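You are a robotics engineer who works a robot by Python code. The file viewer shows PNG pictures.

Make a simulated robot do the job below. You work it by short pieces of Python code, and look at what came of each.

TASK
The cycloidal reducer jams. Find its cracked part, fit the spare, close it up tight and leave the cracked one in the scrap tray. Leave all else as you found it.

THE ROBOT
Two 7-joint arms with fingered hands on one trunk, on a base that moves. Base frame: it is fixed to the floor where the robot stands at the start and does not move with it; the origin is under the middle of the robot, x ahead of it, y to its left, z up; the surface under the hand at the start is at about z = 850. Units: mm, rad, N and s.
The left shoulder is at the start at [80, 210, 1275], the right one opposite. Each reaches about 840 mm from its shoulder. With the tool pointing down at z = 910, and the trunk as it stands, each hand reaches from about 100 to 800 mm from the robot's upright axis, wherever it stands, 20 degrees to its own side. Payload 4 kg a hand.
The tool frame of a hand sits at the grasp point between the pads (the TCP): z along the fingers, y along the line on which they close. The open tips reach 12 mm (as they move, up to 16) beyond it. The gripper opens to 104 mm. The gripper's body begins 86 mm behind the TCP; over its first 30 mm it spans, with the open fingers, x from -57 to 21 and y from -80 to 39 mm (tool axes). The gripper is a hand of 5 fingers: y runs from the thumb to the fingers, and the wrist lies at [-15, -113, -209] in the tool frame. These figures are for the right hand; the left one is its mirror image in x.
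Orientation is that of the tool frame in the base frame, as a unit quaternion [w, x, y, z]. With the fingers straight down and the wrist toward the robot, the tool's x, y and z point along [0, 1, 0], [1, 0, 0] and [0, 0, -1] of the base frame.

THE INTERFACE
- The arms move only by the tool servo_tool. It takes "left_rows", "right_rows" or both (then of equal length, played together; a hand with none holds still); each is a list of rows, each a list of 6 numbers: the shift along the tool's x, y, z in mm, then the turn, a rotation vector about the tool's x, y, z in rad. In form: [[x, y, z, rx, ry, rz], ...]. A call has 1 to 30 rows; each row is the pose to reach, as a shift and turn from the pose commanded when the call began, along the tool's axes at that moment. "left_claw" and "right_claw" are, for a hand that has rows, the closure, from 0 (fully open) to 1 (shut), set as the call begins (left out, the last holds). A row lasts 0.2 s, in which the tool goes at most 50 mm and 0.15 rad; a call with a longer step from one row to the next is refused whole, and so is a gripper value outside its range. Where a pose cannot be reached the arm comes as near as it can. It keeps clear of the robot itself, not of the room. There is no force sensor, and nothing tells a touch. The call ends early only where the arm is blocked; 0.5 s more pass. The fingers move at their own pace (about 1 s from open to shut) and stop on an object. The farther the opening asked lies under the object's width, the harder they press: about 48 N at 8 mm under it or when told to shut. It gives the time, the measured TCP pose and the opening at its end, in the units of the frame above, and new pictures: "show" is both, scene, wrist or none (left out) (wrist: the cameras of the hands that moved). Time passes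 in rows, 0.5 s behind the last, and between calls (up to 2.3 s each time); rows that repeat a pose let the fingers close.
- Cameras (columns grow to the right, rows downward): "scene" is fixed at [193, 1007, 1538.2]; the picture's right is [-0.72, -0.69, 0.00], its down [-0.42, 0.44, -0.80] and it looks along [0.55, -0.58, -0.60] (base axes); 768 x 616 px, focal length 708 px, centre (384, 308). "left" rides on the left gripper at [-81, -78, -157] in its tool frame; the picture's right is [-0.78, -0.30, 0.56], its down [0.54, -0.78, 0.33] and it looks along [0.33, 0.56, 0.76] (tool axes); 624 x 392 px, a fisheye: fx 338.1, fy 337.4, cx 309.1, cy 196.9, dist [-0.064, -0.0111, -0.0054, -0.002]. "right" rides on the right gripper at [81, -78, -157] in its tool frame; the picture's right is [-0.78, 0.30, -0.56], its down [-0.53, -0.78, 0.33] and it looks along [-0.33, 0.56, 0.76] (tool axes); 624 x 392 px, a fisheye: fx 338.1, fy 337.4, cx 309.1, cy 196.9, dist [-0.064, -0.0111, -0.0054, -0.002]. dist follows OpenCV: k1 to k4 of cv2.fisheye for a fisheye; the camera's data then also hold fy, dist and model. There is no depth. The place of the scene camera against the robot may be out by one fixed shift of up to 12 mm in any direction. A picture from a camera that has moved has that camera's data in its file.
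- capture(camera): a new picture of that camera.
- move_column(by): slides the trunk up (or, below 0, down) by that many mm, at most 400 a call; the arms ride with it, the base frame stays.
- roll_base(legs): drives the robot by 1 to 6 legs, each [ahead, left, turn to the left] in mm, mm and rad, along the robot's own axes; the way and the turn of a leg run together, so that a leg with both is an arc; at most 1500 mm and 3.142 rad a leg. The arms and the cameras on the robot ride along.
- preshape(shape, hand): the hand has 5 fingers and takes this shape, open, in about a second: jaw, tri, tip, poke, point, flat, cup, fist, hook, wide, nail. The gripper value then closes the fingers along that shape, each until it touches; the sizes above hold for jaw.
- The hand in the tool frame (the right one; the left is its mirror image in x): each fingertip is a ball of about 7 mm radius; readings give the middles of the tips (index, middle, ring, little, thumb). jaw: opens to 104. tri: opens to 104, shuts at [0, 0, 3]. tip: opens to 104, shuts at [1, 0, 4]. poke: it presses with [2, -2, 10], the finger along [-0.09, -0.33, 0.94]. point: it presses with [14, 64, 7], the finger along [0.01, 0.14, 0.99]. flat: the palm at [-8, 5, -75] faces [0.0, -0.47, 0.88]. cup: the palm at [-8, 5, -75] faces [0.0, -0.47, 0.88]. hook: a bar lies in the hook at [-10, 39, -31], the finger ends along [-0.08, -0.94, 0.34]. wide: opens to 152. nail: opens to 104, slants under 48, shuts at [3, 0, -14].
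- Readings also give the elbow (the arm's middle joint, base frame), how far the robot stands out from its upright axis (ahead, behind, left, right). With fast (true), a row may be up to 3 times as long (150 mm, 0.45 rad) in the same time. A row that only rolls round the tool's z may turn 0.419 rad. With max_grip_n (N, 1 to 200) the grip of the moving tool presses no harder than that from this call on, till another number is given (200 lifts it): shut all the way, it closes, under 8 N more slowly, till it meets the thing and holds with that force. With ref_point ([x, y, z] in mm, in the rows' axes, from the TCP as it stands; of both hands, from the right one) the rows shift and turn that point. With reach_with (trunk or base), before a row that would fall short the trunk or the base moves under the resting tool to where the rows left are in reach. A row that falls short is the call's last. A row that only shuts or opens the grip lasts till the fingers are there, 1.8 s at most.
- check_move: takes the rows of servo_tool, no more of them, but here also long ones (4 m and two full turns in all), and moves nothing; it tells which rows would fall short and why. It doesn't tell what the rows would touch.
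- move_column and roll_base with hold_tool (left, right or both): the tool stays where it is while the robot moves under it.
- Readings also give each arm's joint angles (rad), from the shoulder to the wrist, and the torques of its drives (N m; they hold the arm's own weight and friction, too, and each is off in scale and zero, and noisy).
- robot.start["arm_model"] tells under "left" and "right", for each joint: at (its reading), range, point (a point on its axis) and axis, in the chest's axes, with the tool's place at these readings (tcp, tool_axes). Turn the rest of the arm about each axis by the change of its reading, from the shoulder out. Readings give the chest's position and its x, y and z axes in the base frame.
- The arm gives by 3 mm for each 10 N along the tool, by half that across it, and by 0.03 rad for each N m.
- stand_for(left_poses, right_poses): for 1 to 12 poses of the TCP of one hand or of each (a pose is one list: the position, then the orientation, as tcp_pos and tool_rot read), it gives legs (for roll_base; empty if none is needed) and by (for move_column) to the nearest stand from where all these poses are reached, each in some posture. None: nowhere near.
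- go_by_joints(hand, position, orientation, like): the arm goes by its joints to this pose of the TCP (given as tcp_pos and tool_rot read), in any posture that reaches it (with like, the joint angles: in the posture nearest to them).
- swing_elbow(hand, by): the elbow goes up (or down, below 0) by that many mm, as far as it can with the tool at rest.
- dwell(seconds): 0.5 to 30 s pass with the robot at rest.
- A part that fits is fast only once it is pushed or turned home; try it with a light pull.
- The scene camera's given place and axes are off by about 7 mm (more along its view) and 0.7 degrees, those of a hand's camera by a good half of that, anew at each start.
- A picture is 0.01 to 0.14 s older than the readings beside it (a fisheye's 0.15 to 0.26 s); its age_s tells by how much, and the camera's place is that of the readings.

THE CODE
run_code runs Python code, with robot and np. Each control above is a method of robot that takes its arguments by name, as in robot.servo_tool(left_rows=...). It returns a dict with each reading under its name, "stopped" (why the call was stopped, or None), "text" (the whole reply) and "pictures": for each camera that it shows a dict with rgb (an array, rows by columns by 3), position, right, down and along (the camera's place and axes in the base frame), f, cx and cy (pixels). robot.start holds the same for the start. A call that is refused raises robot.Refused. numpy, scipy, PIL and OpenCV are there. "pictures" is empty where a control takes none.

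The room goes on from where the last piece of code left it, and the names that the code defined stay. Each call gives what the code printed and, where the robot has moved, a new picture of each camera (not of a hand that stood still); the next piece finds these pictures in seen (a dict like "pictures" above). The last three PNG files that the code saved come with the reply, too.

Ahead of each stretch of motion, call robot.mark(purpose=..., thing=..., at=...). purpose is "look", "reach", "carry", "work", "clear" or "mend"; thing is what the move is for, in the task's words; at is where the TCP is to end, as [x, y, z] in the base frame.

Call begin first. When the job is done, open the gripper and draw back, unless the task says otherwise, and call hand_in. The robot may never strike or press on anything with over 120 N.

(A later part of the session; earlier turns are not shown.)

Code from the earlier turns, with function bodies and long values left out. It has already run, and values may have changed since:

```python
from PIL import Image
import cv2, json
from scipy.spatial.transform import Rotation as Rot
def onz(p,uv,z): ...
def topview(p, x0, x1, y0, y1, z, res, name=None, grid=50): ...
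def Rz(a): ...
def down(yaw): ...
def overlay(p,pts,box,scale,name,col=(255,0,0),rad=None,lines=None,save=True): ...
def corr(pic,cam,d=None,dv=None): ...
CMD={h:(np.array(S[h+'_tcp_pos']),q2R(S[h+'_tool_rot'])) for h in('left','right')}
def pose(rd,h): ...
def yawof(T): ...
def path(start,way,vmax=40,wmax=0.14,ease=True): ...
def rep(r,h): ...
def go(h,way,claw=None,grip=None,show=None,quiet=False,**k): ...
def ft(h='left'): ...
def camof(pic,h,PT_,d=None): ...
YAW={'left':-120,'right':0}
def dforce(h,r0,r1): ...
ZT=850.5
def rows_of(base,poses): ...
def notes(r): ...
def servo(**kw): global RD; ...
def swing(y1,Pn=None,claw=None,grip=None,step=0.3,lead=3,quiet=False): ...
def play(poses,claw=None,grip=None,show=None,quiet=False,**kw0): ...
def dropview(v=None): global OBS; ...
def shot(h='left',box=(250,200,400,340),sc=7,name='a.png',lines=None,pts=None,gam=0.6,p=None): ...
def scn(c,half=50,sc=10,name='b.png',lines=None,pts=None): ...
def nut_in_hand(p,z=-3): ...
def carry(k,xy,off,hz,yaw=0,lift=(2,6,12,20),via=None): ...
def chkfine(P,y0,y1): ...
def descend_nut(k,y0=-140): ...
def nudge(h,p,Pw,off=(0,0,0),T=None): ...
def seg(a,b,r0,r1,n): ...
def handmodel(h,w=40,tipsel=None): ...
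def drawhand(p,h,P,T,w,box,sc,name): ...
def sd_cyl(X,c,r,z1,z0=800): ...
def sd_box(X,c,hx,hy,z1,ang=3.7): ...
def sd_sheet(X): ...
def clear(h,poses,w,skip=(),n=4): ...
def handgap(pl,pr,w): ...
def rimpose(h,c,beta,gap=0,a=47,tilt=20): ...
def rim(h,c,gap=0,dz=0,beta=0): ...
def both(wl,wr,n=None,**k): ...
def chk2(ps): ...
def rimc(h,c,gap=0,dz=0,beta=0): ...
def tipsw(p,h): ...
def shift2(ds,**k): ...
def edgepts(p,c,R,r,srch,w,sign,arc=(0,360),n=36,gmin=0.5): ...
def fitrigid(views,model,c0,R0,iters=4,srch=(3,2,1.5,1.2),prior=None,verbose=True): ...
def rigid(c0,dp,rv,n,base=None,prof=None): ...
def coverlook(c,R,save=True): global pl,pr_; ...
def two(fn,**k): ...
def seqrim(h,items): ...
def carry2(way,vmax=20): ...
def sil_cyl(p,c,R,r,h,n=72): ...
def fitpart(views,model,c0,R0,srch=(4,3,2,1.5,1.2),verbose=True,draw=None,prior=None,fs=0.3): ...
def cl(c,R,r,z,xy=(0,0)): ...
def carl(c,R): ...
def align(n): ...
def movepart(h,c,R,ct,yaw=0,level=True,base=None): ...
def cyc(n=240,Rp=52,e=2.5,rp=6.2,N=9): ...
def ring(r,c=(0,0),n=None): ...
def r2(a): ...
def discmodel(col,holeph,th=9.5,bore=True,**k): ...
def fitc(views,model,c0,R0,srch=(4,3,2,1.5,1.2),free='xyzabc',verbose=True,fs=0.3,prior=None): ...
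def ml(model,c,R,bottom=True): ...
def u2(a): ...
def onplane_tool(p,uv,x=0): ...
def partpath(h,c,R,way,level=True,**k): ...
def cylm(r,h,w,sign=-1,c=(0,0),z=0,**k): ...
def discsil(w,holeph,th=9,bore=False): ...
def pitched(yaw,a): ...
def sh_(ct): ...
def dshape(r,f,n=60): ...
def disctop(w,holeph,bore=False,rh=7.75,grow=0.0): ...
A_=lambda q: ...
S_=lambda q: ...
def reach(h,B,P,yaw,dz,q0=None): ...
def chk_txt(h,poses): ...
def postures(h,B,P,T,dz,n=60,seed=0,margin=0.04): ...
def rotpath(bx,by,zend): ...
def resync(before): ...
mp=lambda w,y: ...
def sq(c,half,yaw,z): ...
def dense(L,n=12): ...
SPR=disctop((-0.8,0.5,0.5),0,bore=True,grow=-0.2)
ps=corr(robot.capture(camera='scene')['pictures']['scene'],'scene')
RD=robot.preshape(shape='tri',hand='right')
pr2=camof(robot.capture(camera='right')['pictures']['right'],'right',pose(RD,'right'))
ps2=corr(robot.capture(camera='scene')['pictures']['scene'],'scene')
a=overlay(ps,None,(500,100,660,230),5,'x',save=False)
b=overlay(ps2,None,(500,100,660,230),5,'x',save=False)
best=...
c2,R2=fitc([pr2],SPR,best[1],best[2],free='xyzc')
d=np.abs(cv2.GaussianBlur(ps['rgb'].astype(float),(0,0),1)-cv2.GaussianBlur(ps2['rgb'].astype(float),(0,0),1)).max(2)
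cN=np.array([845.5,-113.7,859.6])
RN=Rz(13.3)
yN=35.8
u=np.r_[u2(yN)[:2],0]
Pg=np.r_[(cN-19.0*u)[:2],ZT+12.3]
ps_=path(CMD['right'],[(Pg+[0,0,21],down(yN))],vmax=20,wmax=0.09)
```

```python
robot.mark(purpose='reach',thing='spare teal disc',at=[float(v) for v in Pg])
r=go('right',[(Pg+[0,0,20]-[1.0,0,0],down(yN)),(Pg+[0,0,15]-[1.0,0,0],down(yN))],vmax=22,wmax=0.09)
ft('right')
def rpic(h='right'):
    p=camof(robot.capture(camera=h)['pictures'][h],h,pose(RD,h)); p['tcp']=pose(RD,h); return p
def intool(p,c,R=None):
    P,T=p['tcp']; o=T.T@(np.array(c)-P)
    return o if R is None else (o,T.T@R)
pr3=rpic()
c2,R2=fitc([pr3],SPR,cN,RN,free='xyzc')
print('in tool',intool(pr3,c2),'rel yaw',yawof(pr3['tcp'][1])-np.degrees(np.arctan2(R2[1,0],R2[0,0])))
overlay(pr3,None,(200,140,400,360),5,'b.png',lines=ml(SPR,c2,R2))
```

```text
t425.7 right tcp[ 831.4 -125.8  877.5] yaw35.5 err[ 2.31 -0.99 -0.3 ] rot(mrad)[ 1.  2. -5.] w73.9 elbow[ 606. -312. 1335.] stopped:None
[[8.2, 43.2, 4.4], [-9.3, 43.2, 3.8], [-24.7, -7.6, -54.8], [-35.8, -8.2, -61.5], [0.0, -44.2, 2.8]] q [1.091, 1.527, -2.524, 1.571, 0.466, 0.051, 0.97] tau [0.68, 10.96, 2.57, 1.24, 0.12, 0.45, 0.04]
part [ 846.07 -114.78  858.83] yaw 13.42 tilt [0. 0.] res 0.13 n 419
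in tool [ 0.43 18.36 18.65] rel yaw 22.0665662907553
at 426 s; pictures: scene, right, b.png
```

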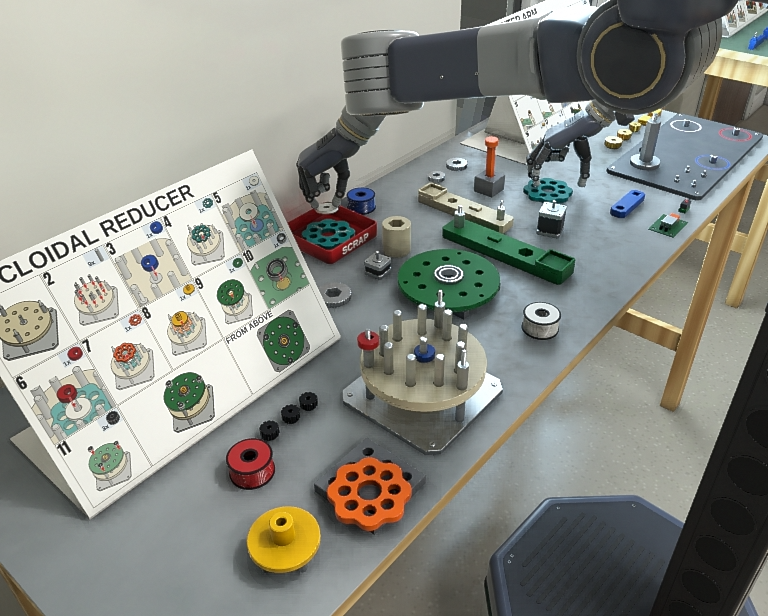

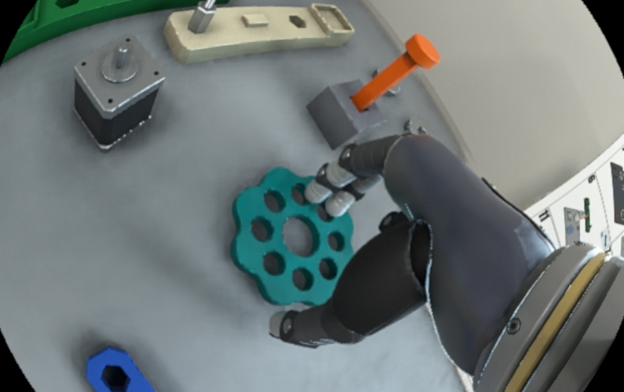

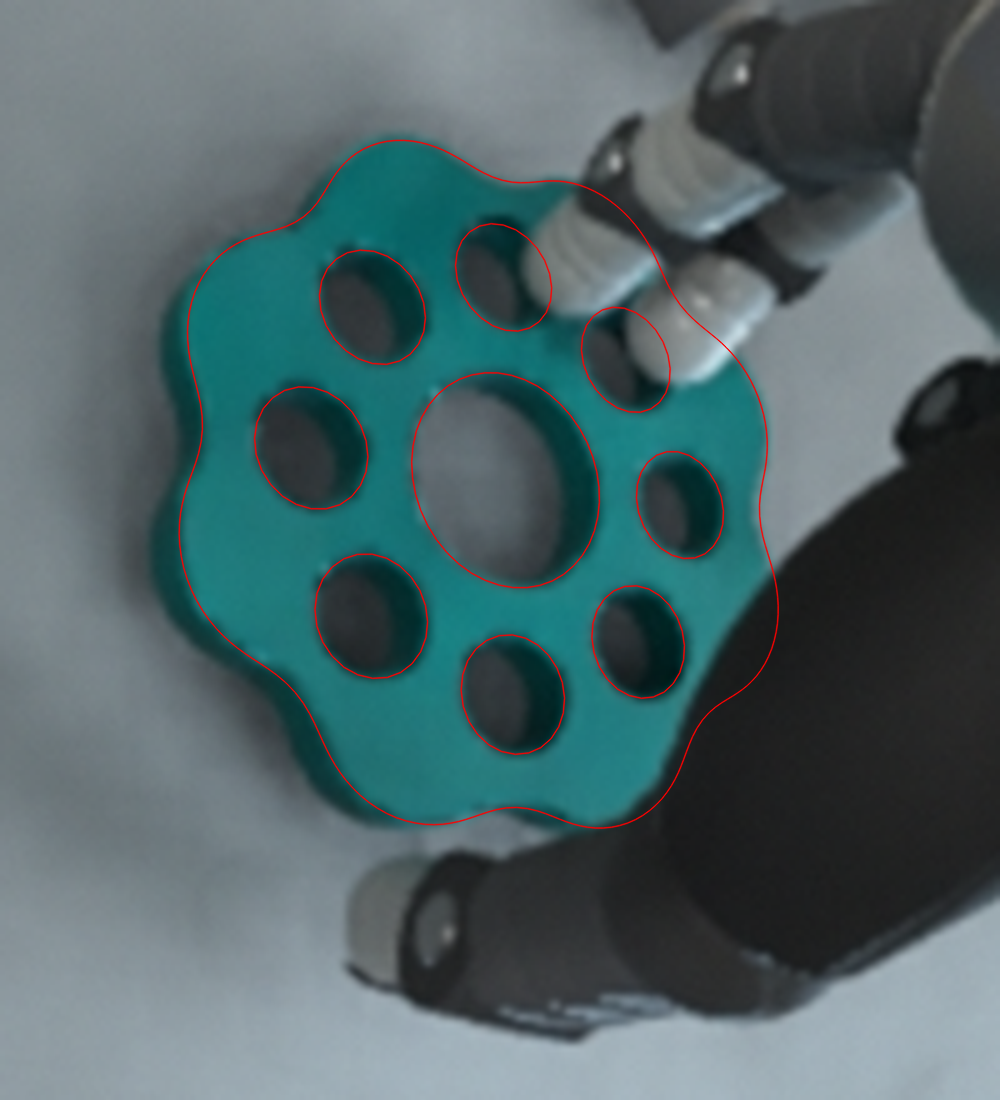

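```python
P,T=CMD['right']; Tm=pr3['tcp'][1]
T2=Rz(0.4)@T
Pd=P+Tm@np.array([1.0,-1.0,0])+[0,0,-15.3]
r0=RD
r=play({'right':[(Pd+[0,0,9],T2),(Pd+[0,0,3.5],T2),(Pd,T2)]})
ft('right')
pr4=rpic()
c2,R2=fitc([pr4],SPR,c2,R2,free='xyzc')
print('in tool',intool(pr4,c2),'rel yaw',yawof(pr4['tcp'][1])-np.degrees(np.arctan2(R2[1,0],R2[0,0])))
print(dforce('right',r0,r))
overlay(pr4,None,(200,140,400,360),5,'b.png',lines=ml(SPR,c2,R2))
```

```text
t426.5 right tcp[ 830.  -123.4  863.7] yaw36.0 err[2.3  1.18 1.2 ] rot(mrad)[ 3.  1. -4.] w73.9 elbow[ 603. -309. 1317.] stopped:None
[[8.2, 43.2, 4.4], [-9.3, 43.2, 3.8], [-24.7, -7.6, -54.8], [-35.8, -8.2, -61.5], [0.0, -44.2, 2.8]] q [1.094, 1.477, -2.524, 1.532, 0.449, 0.058, 0.949] tau [0.56, 9.15, 2.16, 0.74, -0.08, 0.02, -0.1]
part [ 845.05 -113.15  856.79] yaw 14.10 tilt [0. 0.] res 0.12 n 369
in tool [-0.57 18.19  6.92] rel yaw 21.898095348661517
[ 2.74  0.88 -7.05]
at 427 s; pictures: scene, right, b.png
```

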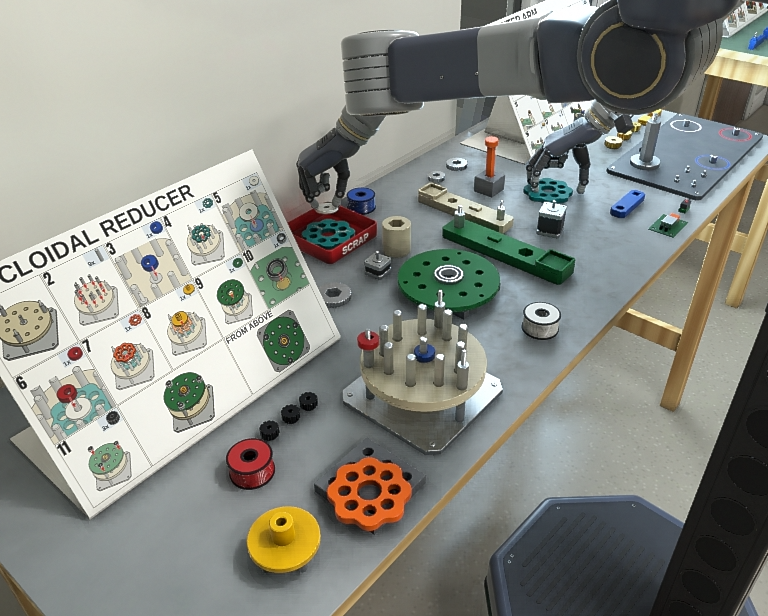

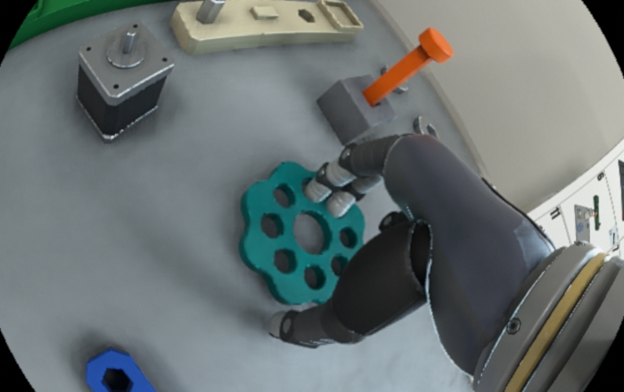

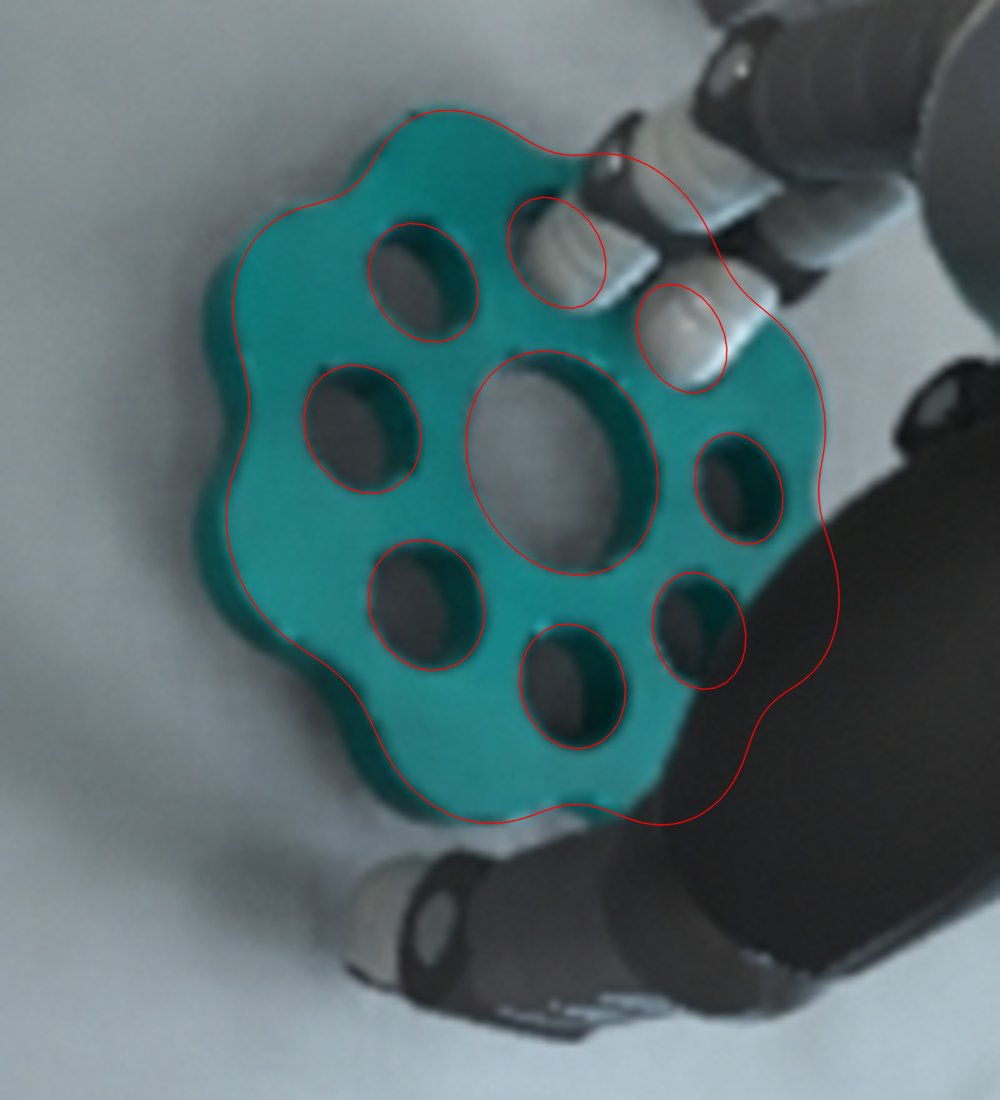

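```python
P,T=CMD['right']; Tm=pr4['tcp'][1]
ps_=[(P+Tm@np.array([0,y,0])+[0,0,z],T) for y,z in [(0,-1.2),(1.2,-1.2),(2.6,-1.2),(3.8,-1.2),(4.6,-1.2),(4.6,-1.2),(4.6,-1.2),(4.6,-1.2)]]
r=play({'right':ps_},claw=1,grip=7)
ft('right')
pr5=rpic()
c2,R2=fitc([pr5],SPR,pr5['tcp'][0]+pr5['tcp'][1]@[-0.5,13.5,5],R2)
print('in tool',intool(pr5,c2),'rel yaw',yawof(pr5['tcp'][1])-np.degrees(np.arctan2(R2[1,0],R2[0,0])))
overlay(pr5,None,(200,140,400,360),5,'b.png',lines=ml(SPR,c2,R2))
print(RD['left_width'],RD['left_fingertips'])
```

```text
t428.5 right tcp[ 834.7 -122.4  862.1] yaw36.0 err[ 3.28 -0.52  0.79] rot(mrad)[ 4. -2. -4.] w63.4 elbow[ 608. -305. 1314.] stopped:None
[[9.8, 41.9, 4.2], [-9.4, 42.0, 3.7], [-25.6, -7.2, -63.4], [-36.6, -8.4, -69.2], [-0.5, -37.1, 3.8]] q [1.082, 1.471, -2.522, 1.52, 0.452, 0.058, 0.953] tau [0.57, 9.83, 1.84, 0.89, 0.05, 0.06, 0.05]
part [ 848.7  -112.43  858.77] yaw 14.49 tilt [0.51 0.48] res 0.13 n 370
in tool [-0.17 17.18  3.39] rel yaw 21.5059015293238
24.4 [[-0.7, 16.8, 3.9], [9.0, -3.0, -53.3], [24.6, -4.6, -61.0], [36.0, -8.3, -67.5], [-0.1, -19.1, 2.8]]
at 429 s; pictures: scene, right, b.png
```

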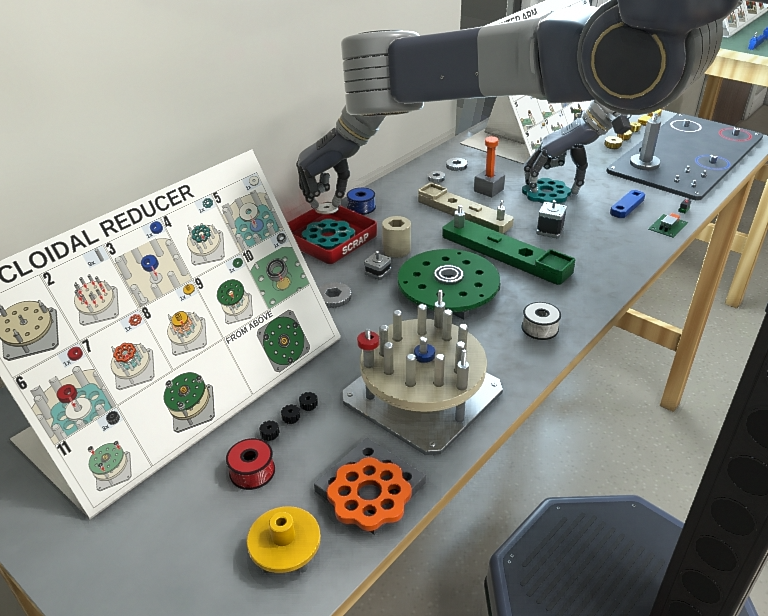

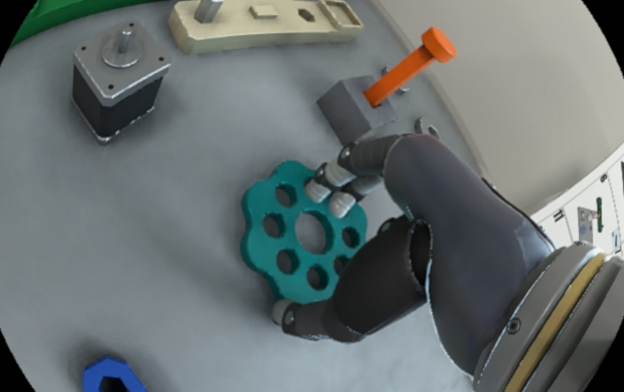

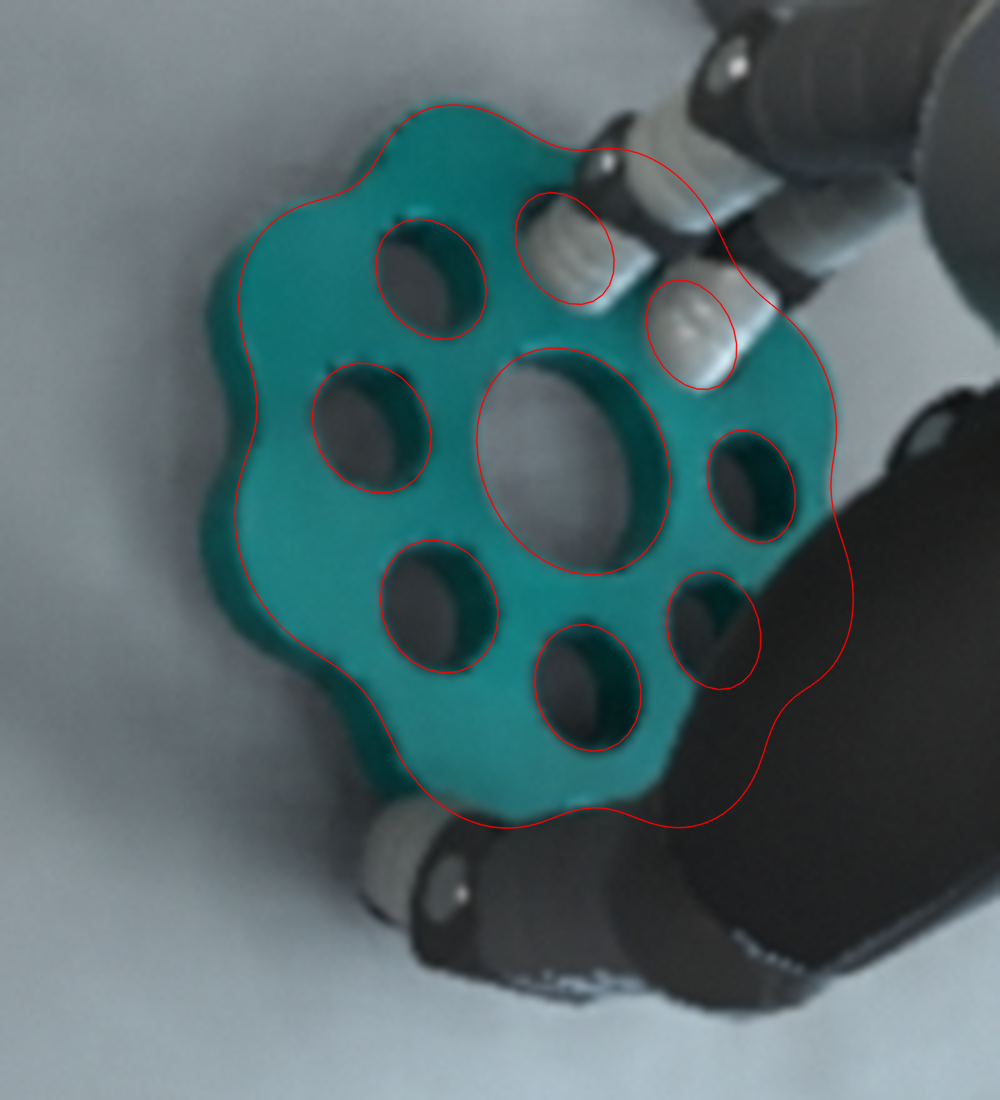

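```python
robot.mark(purpose='carry',thing='spare teal disc',at=[644.0,466.0,929.0])
P,T=CMD['right']
r=play({'right':[(P+[0,0,z],T) for z in (2,6,13,22,28,30)]})
ft('right')
def disc_in(h='right',guess=None,model=None,draw=True,box=(200,140,400,360),extra=None):
    p=rpic(h); P,T=p['tcp']; o,Ri=guess
    c,R=fitc([p],model or SPR,P+T@o,T@Ri)
    o,Ri=intool(p,c,R); print('in tool',o.round(2),'n',Ri[:,2].round(3),'rel yaw %.2f'%(yawof(T)-np.degrees(np.arctan2(R[1,0],R[0,0]))))
    if draw: overlay(p,None,box,5,'b.png',lines=ml(model or SPR,c,R)+(extra or []))
    return p,c,R,(o,Ri)
G=intool(pr5,c2,R2)
pr6,c2,R2,G=disc_in('right',G)
```

```text
t430.1 right tcp[ 834.  -120.6  892.5] yaw36.1 err[2.58 1.28 1.19] rot(mrad)[ 5.  4. -2.] w63.4 elbow[ 610. -308. 1346.] stopped:None
[[9.8, 41.9, 4.2], [-9.4, 42.0, 3.7], [-24.4, -4.4, -65.1], [-35.8, -6.4, -70.8], [-0.5, -37.1, 3.8]] q [1.072, 1.574, -2.524, 1.602, 0.485, 0.052, 0.988] tau [-0.23, 11.47, 2.53, 0.62, 0.15, 0.44, 0.0]
part [ 848.14 -110.67  888.42] yaw 14.13 tilt [ 2.   -0.12] res 0.16 n 362
in tool [-0.33 17.28  4.06] n [-0.02  0.03 -1.  ] rel yaw 21.97
at 430 s; pictures: scene, right, b.png
```

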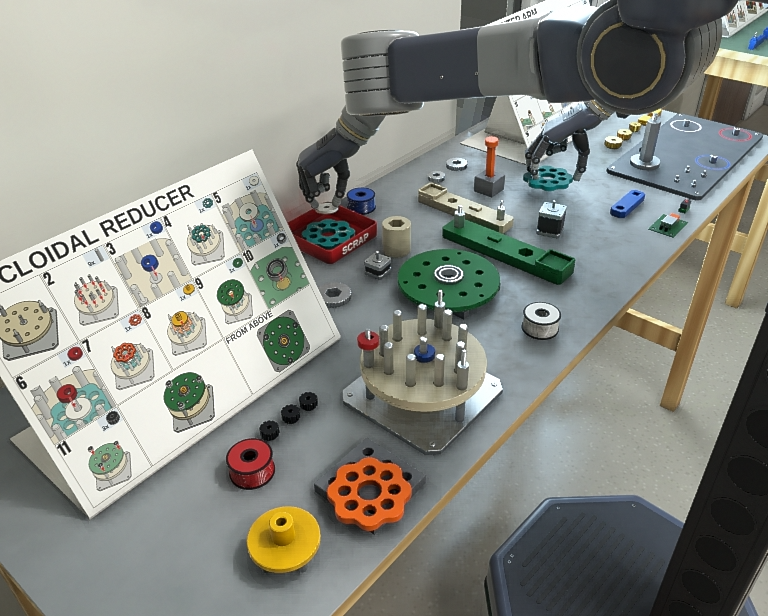

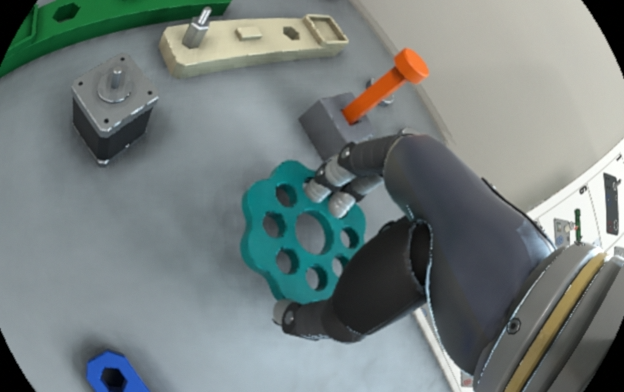

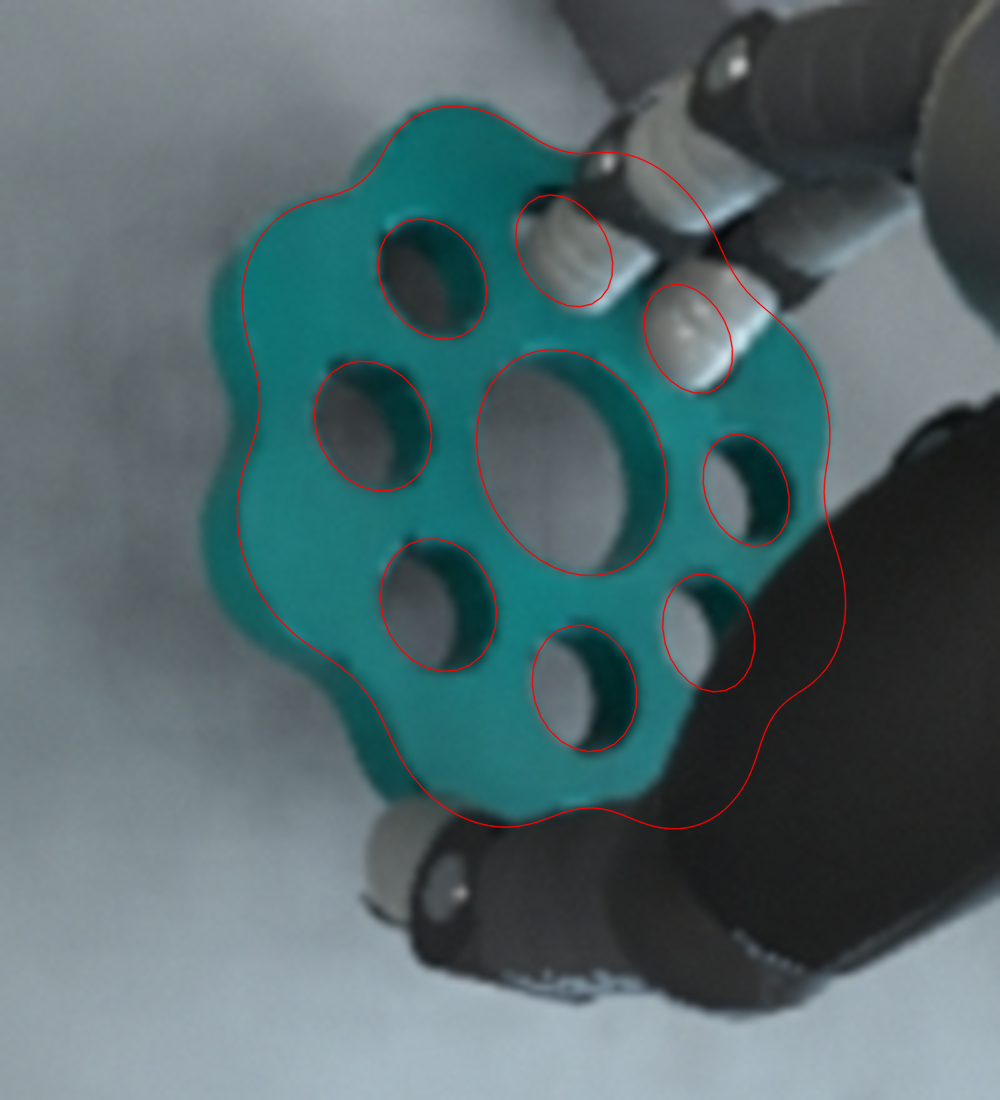

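```python
before={h:pose(RD,h) for h in('left','right')}
RD=robot.move_column(by=50); print(RD['stopped'],RD['chest position'])
RD=robot.roll_base(legs=[[-135,0,0]]); print(RD['stopped'],RD['robot x, y, heading'],RD['chest position'])
resync(before)
for h in('left','right'): rep(RD,h); ft(h)
pr6,c2,R2,G=disc_in('right',G)
pl=rpic('left'); overlay(pl,None,(230,180,420,340),5,'a.png')
```

```text
None [398.3, 169.1, 1380.3]
None [257.8, 171.5, 0.005] [259.5, 167.4, 1380.2]
left [-138.2   -1.7   50. ] [-7. -2. -3.]
right [-139.3   -2.8   48.8] [-9. -4. -4.]
t433.2 left tcp[899.6 303.5 979. ] yaw48.5 err[-1.14 -2.    1.91] rot(mrad)[ 2.  1. -0.] w24.4 elbow[ 625.  436. 1303.] stopped:None
[[-0.7, 16.8, 3.9], [9.0, -3.0, -53.3], [24.6, -4.6, -61.0], [36.0, -8.3, -67.5], [-1.3, -18.7, 3.1]] q [0.122, 1.293, -1.836, 0.82, 0.881, -1.269, 1.812] tau [-0.4, 22.48, 2.39, 0.17, -0.74, -0.04, -0.03]
t433.2 right tcp[ 694.7 -123.4  941.3] yaw35.9 err[2.58 1.28 1.19] rot(mrad)[ 5.  4. -2.] w63.4 elbow[ 468. -307. 1394.] stopped:None
[[9.8, 41.9, 4.2], [-9.4, 42.0, 3.7], [-24.4, -4.4, -65.1], [-35.8, -6.4, -70.8], [-0.5, -37.1, 3.8]] q [1.08, 1.566, -2.517, 1.602, 0.398, 0.042, 1.059] tau [-0.08, 10.14, 2.88, 0.2, 0.19, 0.31, -0.03]
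part [ 708.75 -113.56  937.19] yaw 13.91 tilt [1.75 0.55] res 0.14 n 368
in tool [-0.25 17.16  4.07] n [-0.01  0.03 -1.  ] rel yaw 21.99
at 433 s; pictures: scene, right, left, b.png, a.png
```

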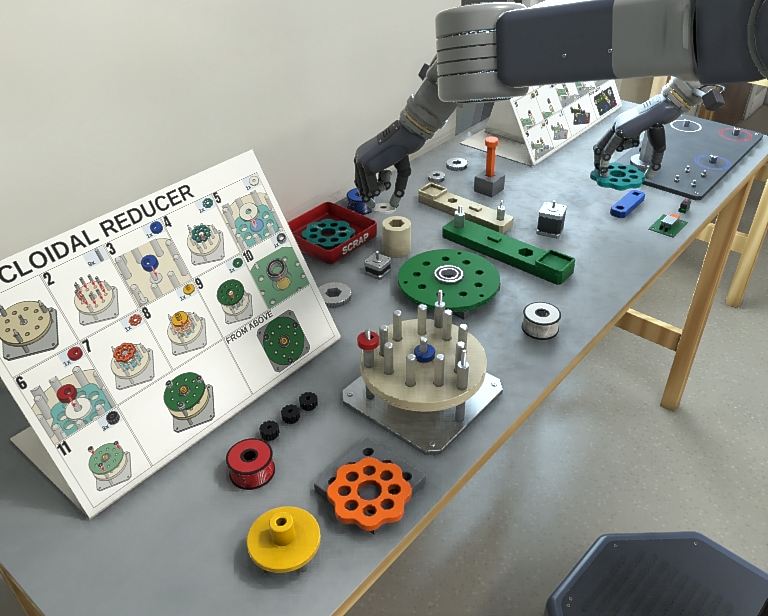

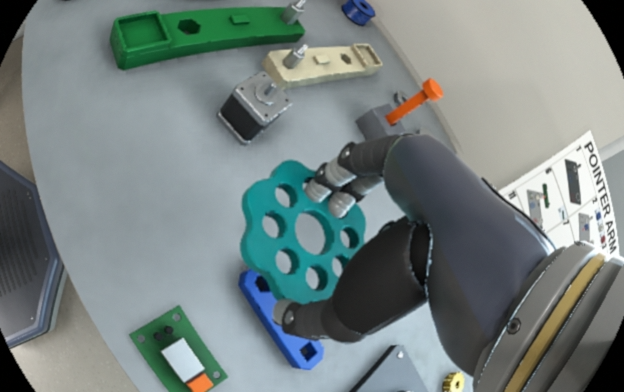

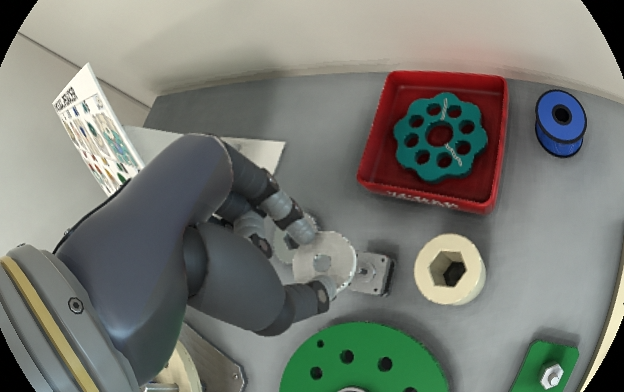

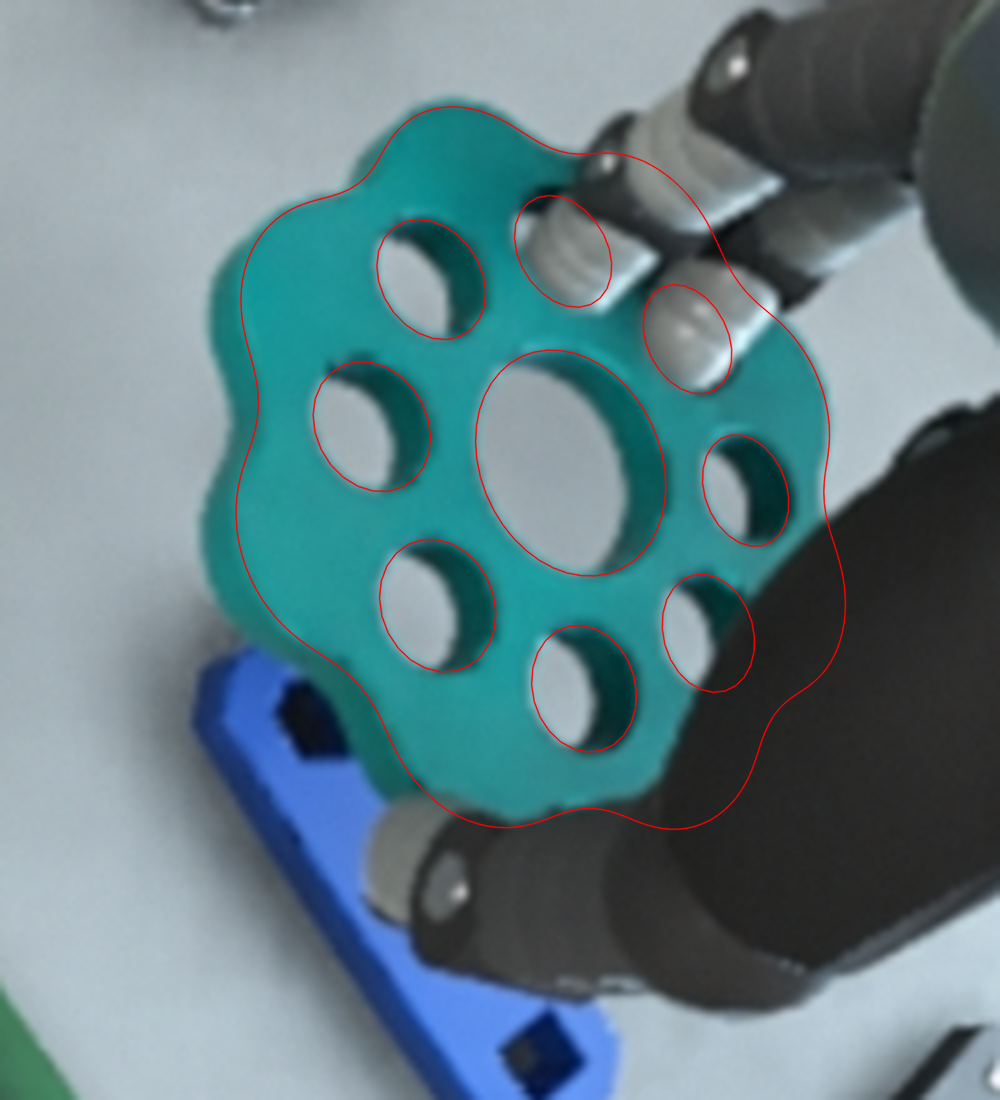

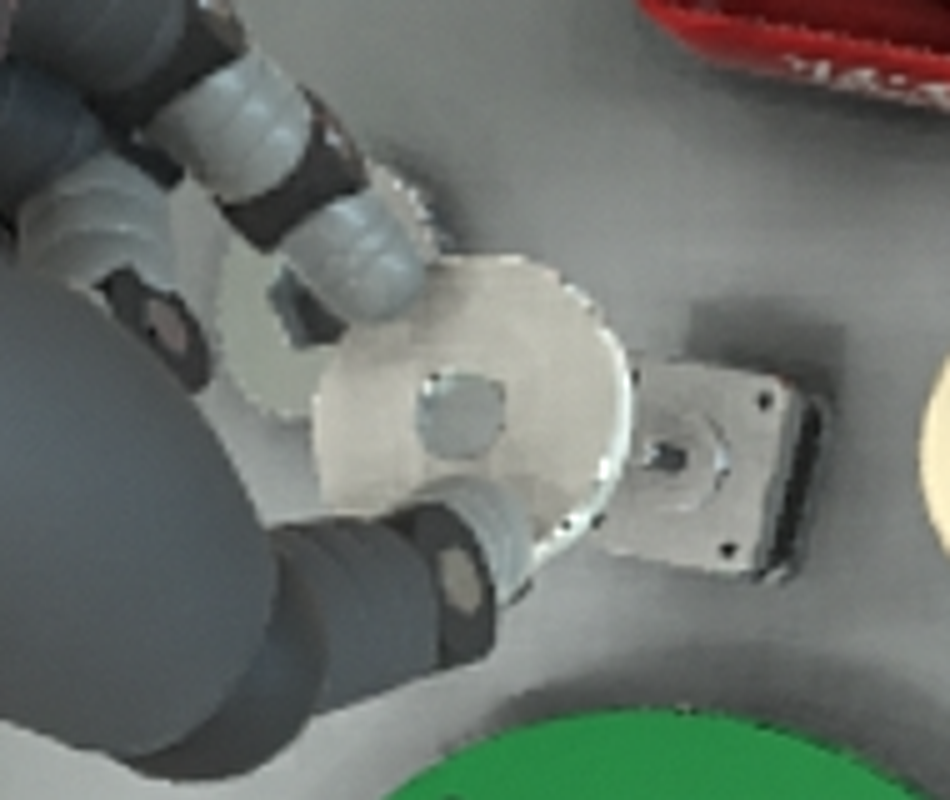

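```python
TE_C=np.array([648.4,481.9]); TE_Y=48.86
yd=np.degrees(np.arctan2(R2[1,0],R2[0,0]))
Pt,Tt=movepart('right',c2,R2,np.r_[TE_C,979.0],TE_Y-yd)
print(Pt,yawof(Tt),Tt[:,2])
Tr=CMD['right'][1]
def slerp(A,B,f): return A@Rot.from_rotvec(Rot.from_matrix(A.T@B).as_rotvec()*f).as_matrix()
wr=[(np.array([680,-20,985.]),slerp(Tr,Tt,0.2)),(np.array([650,330,1000.]),slerp(Tr,Tt,0.85)),(Pt+[0,-8,16],Tt),(Pt,Tt)]
Tl=CMD['left'][1]; Tl2=Rz(-26-yawof(Tl))@Tl
wl=[(np.array([790,420,1005.]),slerp(Tl,Tl2,0.35)),(np.array([715,560,1008.]),slerp(Tl,Tl2,0.8)),(np.array([660,640,995.]),Tl2)]
pl_=path(CMD['left'],wl,vmax=32,wmax=0.1); pr_=path(CMD['right'],wr,vmax=30,wmax=0.1)
print(len(pl_),len(pr_))
print(clear('left',pl_,24,skip=('cover','nutA','nutB','nutC','hub')))
print(clear('right',pr_,70,skip=('cover','nutA','nutB','nutC','hub')))
n=max(len(pl_),len(pr_)); pl2=pl_+[pl_[-1]]*(n-len(pl_))
Ml=handmodel('left',24); Mr=handmodel('right',70)
print([round(float((np.linalg.norm((a[0]+Ml[:,:3]@a[1].T)[:,None]-(b[0]+Mr[:,:3]@b[1].T)[None],axis=2)-Ml[:,3:4]-Mr[None,:,3]).min())) for a,b in zip(pl2,pr_)])
print(robot.check_move(left_rows=rows_of(CMD['left'],pl2),right_rows=rows_of(CMD['right'],pr_))['text'])
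print(chk_txt('right',pr_+[(Pt-[0,0,30],Tt),(Pt-[0,0,54],Tt)]))
```

```text
[641.09 463.19 981.3 ] 70.95484998658272 [ 0.03  0.02 -1.  ]
15 22
[('postB', (23.7, [0.0, -20.0, 3.0])), ('pins', (38.7, [0.0, -20.0, 3.0])), ('postA', (73.7, [0.0, -20.0, 3.0])), ('smot', (74.9, [0.0, -20.0, 3.0]))]
[('pins', (13.4, [-0.0, -43.0, 3.0])), ('postA', (19.6, [1.0, 42.0, 4.0])), ('postB', (38.7, [1.0, 54.0, -16.0])), ('motor', (46.7, [1.0, 42.0, 4.0]))]
[318, 300, 284, 271, 262, 257, 255, 254, 255, 258, 263, 268, 275, 274, 255, 226, 197, 168, 140, 112, 87, 82]
every row is in reach
left fingertips at the last pose, as now bent (base frame): [[674.0, 630.0, 994.0], [662.0, 647.0, 1052.0], [667.0, 662.0, 1059.0], [670.0, 673.0, 1065.0], [642.0, 646.0, 996.0]]
right fingertips at the last pose, as now bent (base frame): [[649.0, 509.0, 983.0], [667.0, 502.0, 983.0], [665.0, 451.0, 1051.0], [675.0, 446.0, 1056.0], [632.0, 431.0, 981.0]]
every row is in reach
at 433 s; pictures: scene
```

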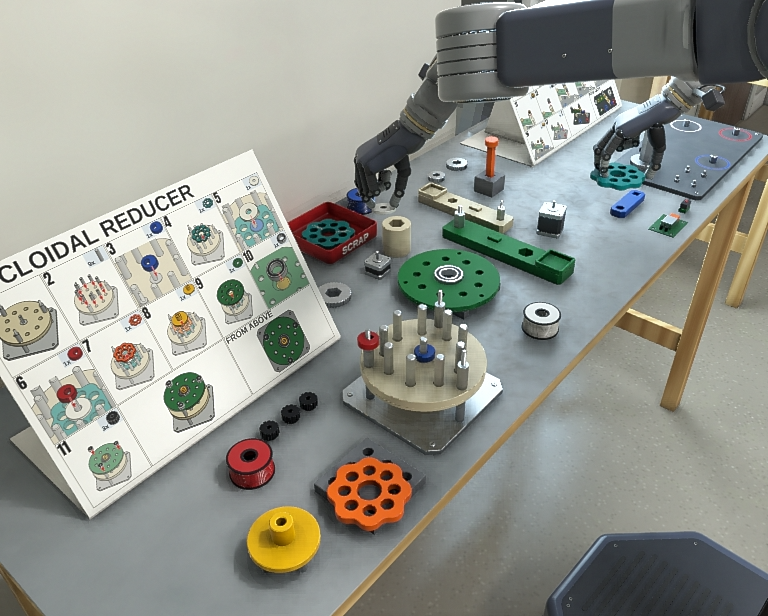

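```python
pl_=path(CMD['left'],wl,vmax=27,wmax=0.09)
robot.mark(purpose='carry',thing='spare teal disc',at=[641.0,463.0,928.0])
r=play({'left':pl_,'right':pr_+[pr_[-1]]})
YAW['left']=-26
ft('left'); ft('right')
pr6,c2,R2,G=disc_in('right',G,draw=False)
Image.fromarray(pr6['rgb']).resize((1248,784),Image.LANCZOS).save('a.png')
pl=rpic('left'); Image.fromarray(pl['rgb']).resize((1248,784),Image.LANCZOS).save('b.png')
```

```text
t440.6 left tcp[659.3 636.4 998.4] yaw-26.0 err[-0.7 -3.6  3.4] rot(mrad)[ 3. -1.  0.] w0.0 elbow[ 352.  513. 1111.] stopped:None
t440.6 right tcp[643.4 467.3 985.3] yaw70.8 err[2.31 4.11 4.  ] rot(mrad)[ 1. -2. -3.] w63.7 elbow[ 608.   87. 1347.] stopped:None
[[-1.6, 2.4, 3.9], [8.4, -4.4, -47.4], [25.6, -7.2, -54.7], [36.8, -7.6, -62.2], [1.9, -7.7, 5.0]] q [1.37, 0.517, -0.627, 1.438, 0.876, -1.585, -1.089] tau [-0.39, 14.68, 1.37, 5.53, 0.96, 0.47, 0.1]
[[8.9, 41.9, 4.5], [-9.4, 42.0, 3.2], [-25.3, -4.0, -65.1], [-36.3, -4.9, -70.6], [-0.5, -37.1, 3.8]] q [-0.497, 1.435, -2.114, 0.99, 1.339, -0.415, 0.574] tau [0.31, 14.08, 3.7, -1.47, -0.01, 0.67, -0.04]
part [649.81 483.49 981.63] yaw 48.85 tilt [-1.15 -0.87] res 0.11 n 335
in tool [-0.63 17.28  4.21] n [-0.01  0.01 -1.  ] rel yaw 21.94
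at 442 s; pictures: scene, right, left, a.png, b.png
```

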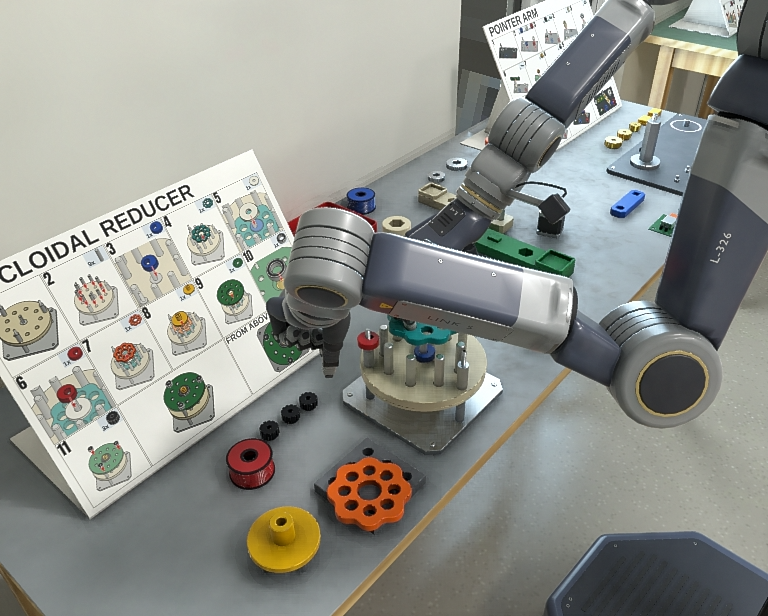

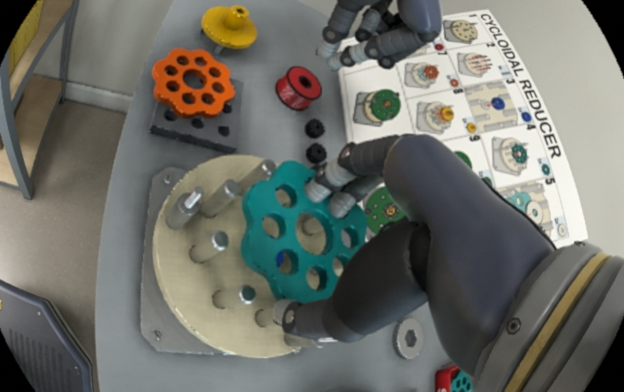

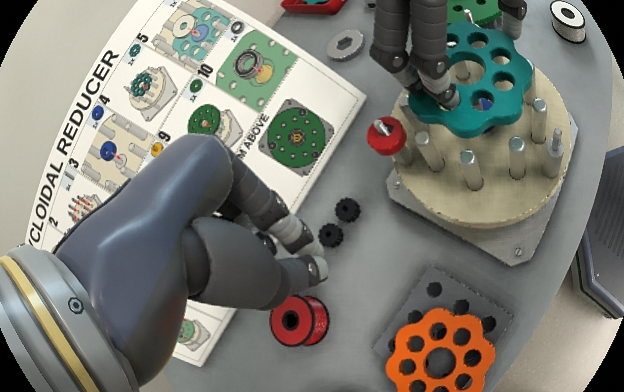

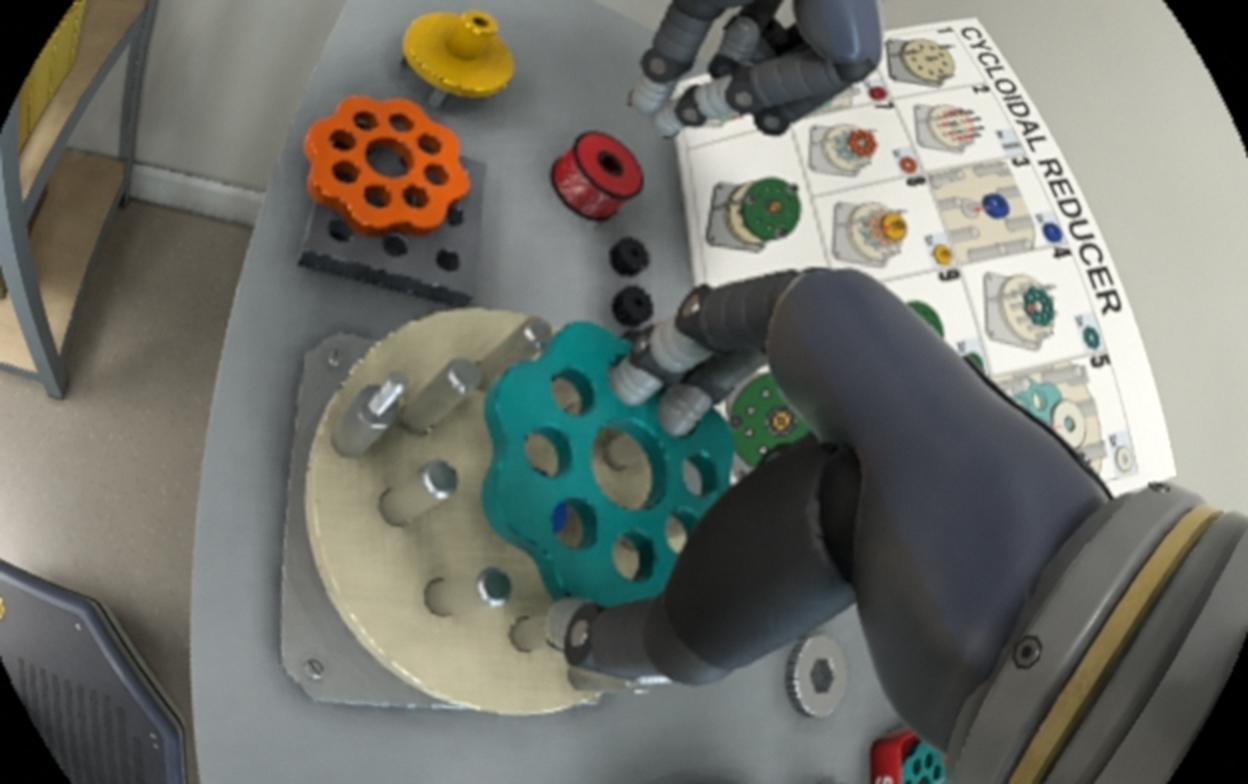

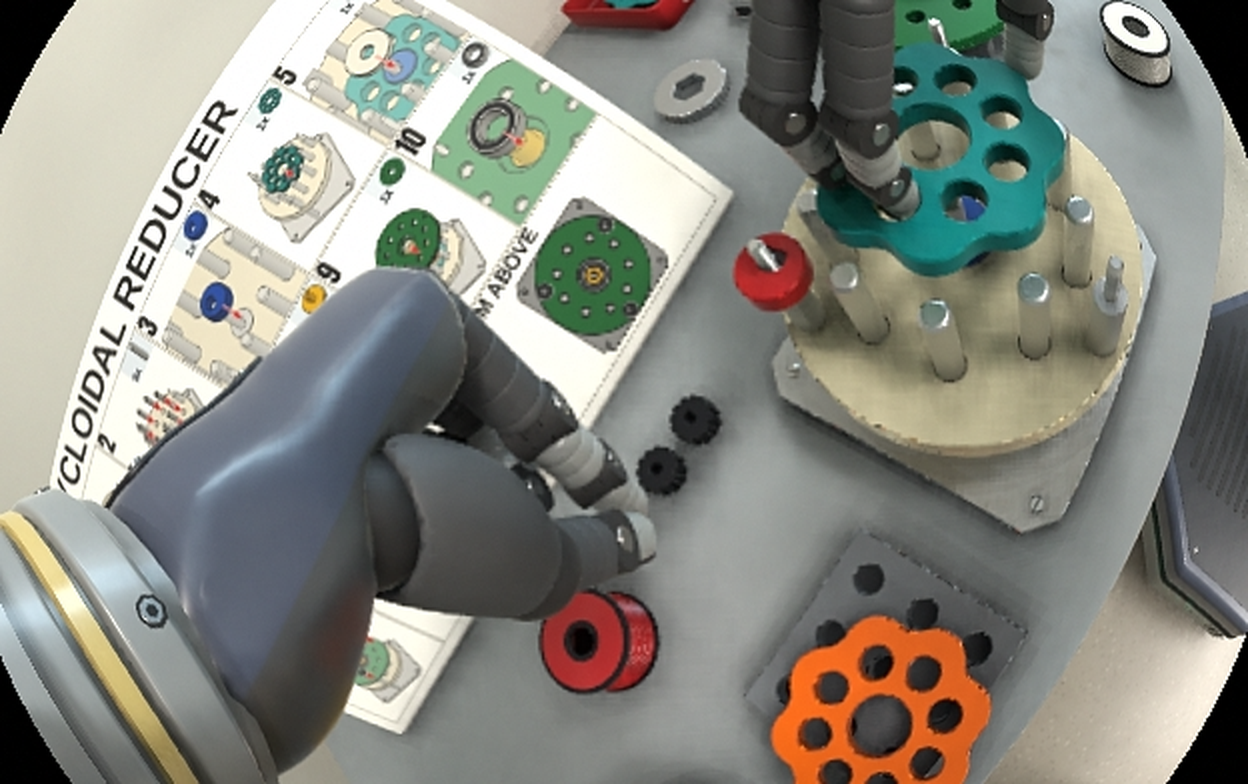

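```python
ps3=corr(robot.capture(camera='scene')['pictures']['scene'],'scene')
a=topview(ps3,520,1120,100,800,853,0.9); b=topview(pl,520,1120,100,800,853,0.9); c=topview(pr6,520,1120,100,800,853,0.9)
Image.fromarray(np.hstack([a,b])).save('a.png'); Image.fromarray(c).save('b.png')
overlay(ps3,None,(260,150,600,460),4,'c.png')
print(RD['text'])
```

```text
t: 440.6
left_tcp_pos: [659.3, 636.4, 998.4]
left_tool_rot: [-0.01, 0.848, 0.53, -0.007]
left_width: 0.0
left_shape: tip
left_fingertips: [[-1.6, 2.4, 3.9], [8.4, -4.4, -47.4], [25.6, -7.2, -54.7], [36.8, -7.6, -62.2], [1.9, -7.7, 5.0]]
left_joint angles: [1.37, 0.517, -0.627, 1.438, 0.876, -1.585, -1.089]
left_joint torques: [-0.39, 14.68, 1.37, 5.53, 0.96, 0.47, 0.1]
left_elbow: [352.4, 512.8, 1110.8]
right_tcp_pos: [643.4, 467.3, 985.3]
right_tool_rot: [0.013, 0.167, 0.986, 0.013]
right_width: 63.7
right_shape: tri
right_fingertips: [[8.9, 41.9, 4.5], [-9.4, 42.0, 3.2], [-25.3, -4.0, -65.1], [-36.3, -4.9, -70.6], [-0.5, -37.1, 3.8]]
right_joint angles: [-0.497, 1.435, -2.114, 0.99, 1.339, -0.415, 0.574]
right_joint torques: [0.31, 14.08, 3.7, -1.47, -0.01, 0.67, -0.04]
right_elbow: [608.2, 87.1, 1346.6]
left joints allow a turn about the tool's z of: [2.269, -2.618]
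right joints allow a turn about the tool's z of: [0.0, 0.0]
trunk travel left (down, up): [-755.0, 85.0]
robot x, y, heading: [258.1, 171.5, 0.005]
stands out: [458.0, 270.0, 584.0, 295.0]
chest position: [259.5, 171.8, 1376.3]
chest axes: [[1.0, 0.0049, -0.0023], [-0.0049, 1.0, -0.0018], [0.0022, 0.0018, 1.0]]
at 442 s; pictures: a.png, b.png, c.png
```

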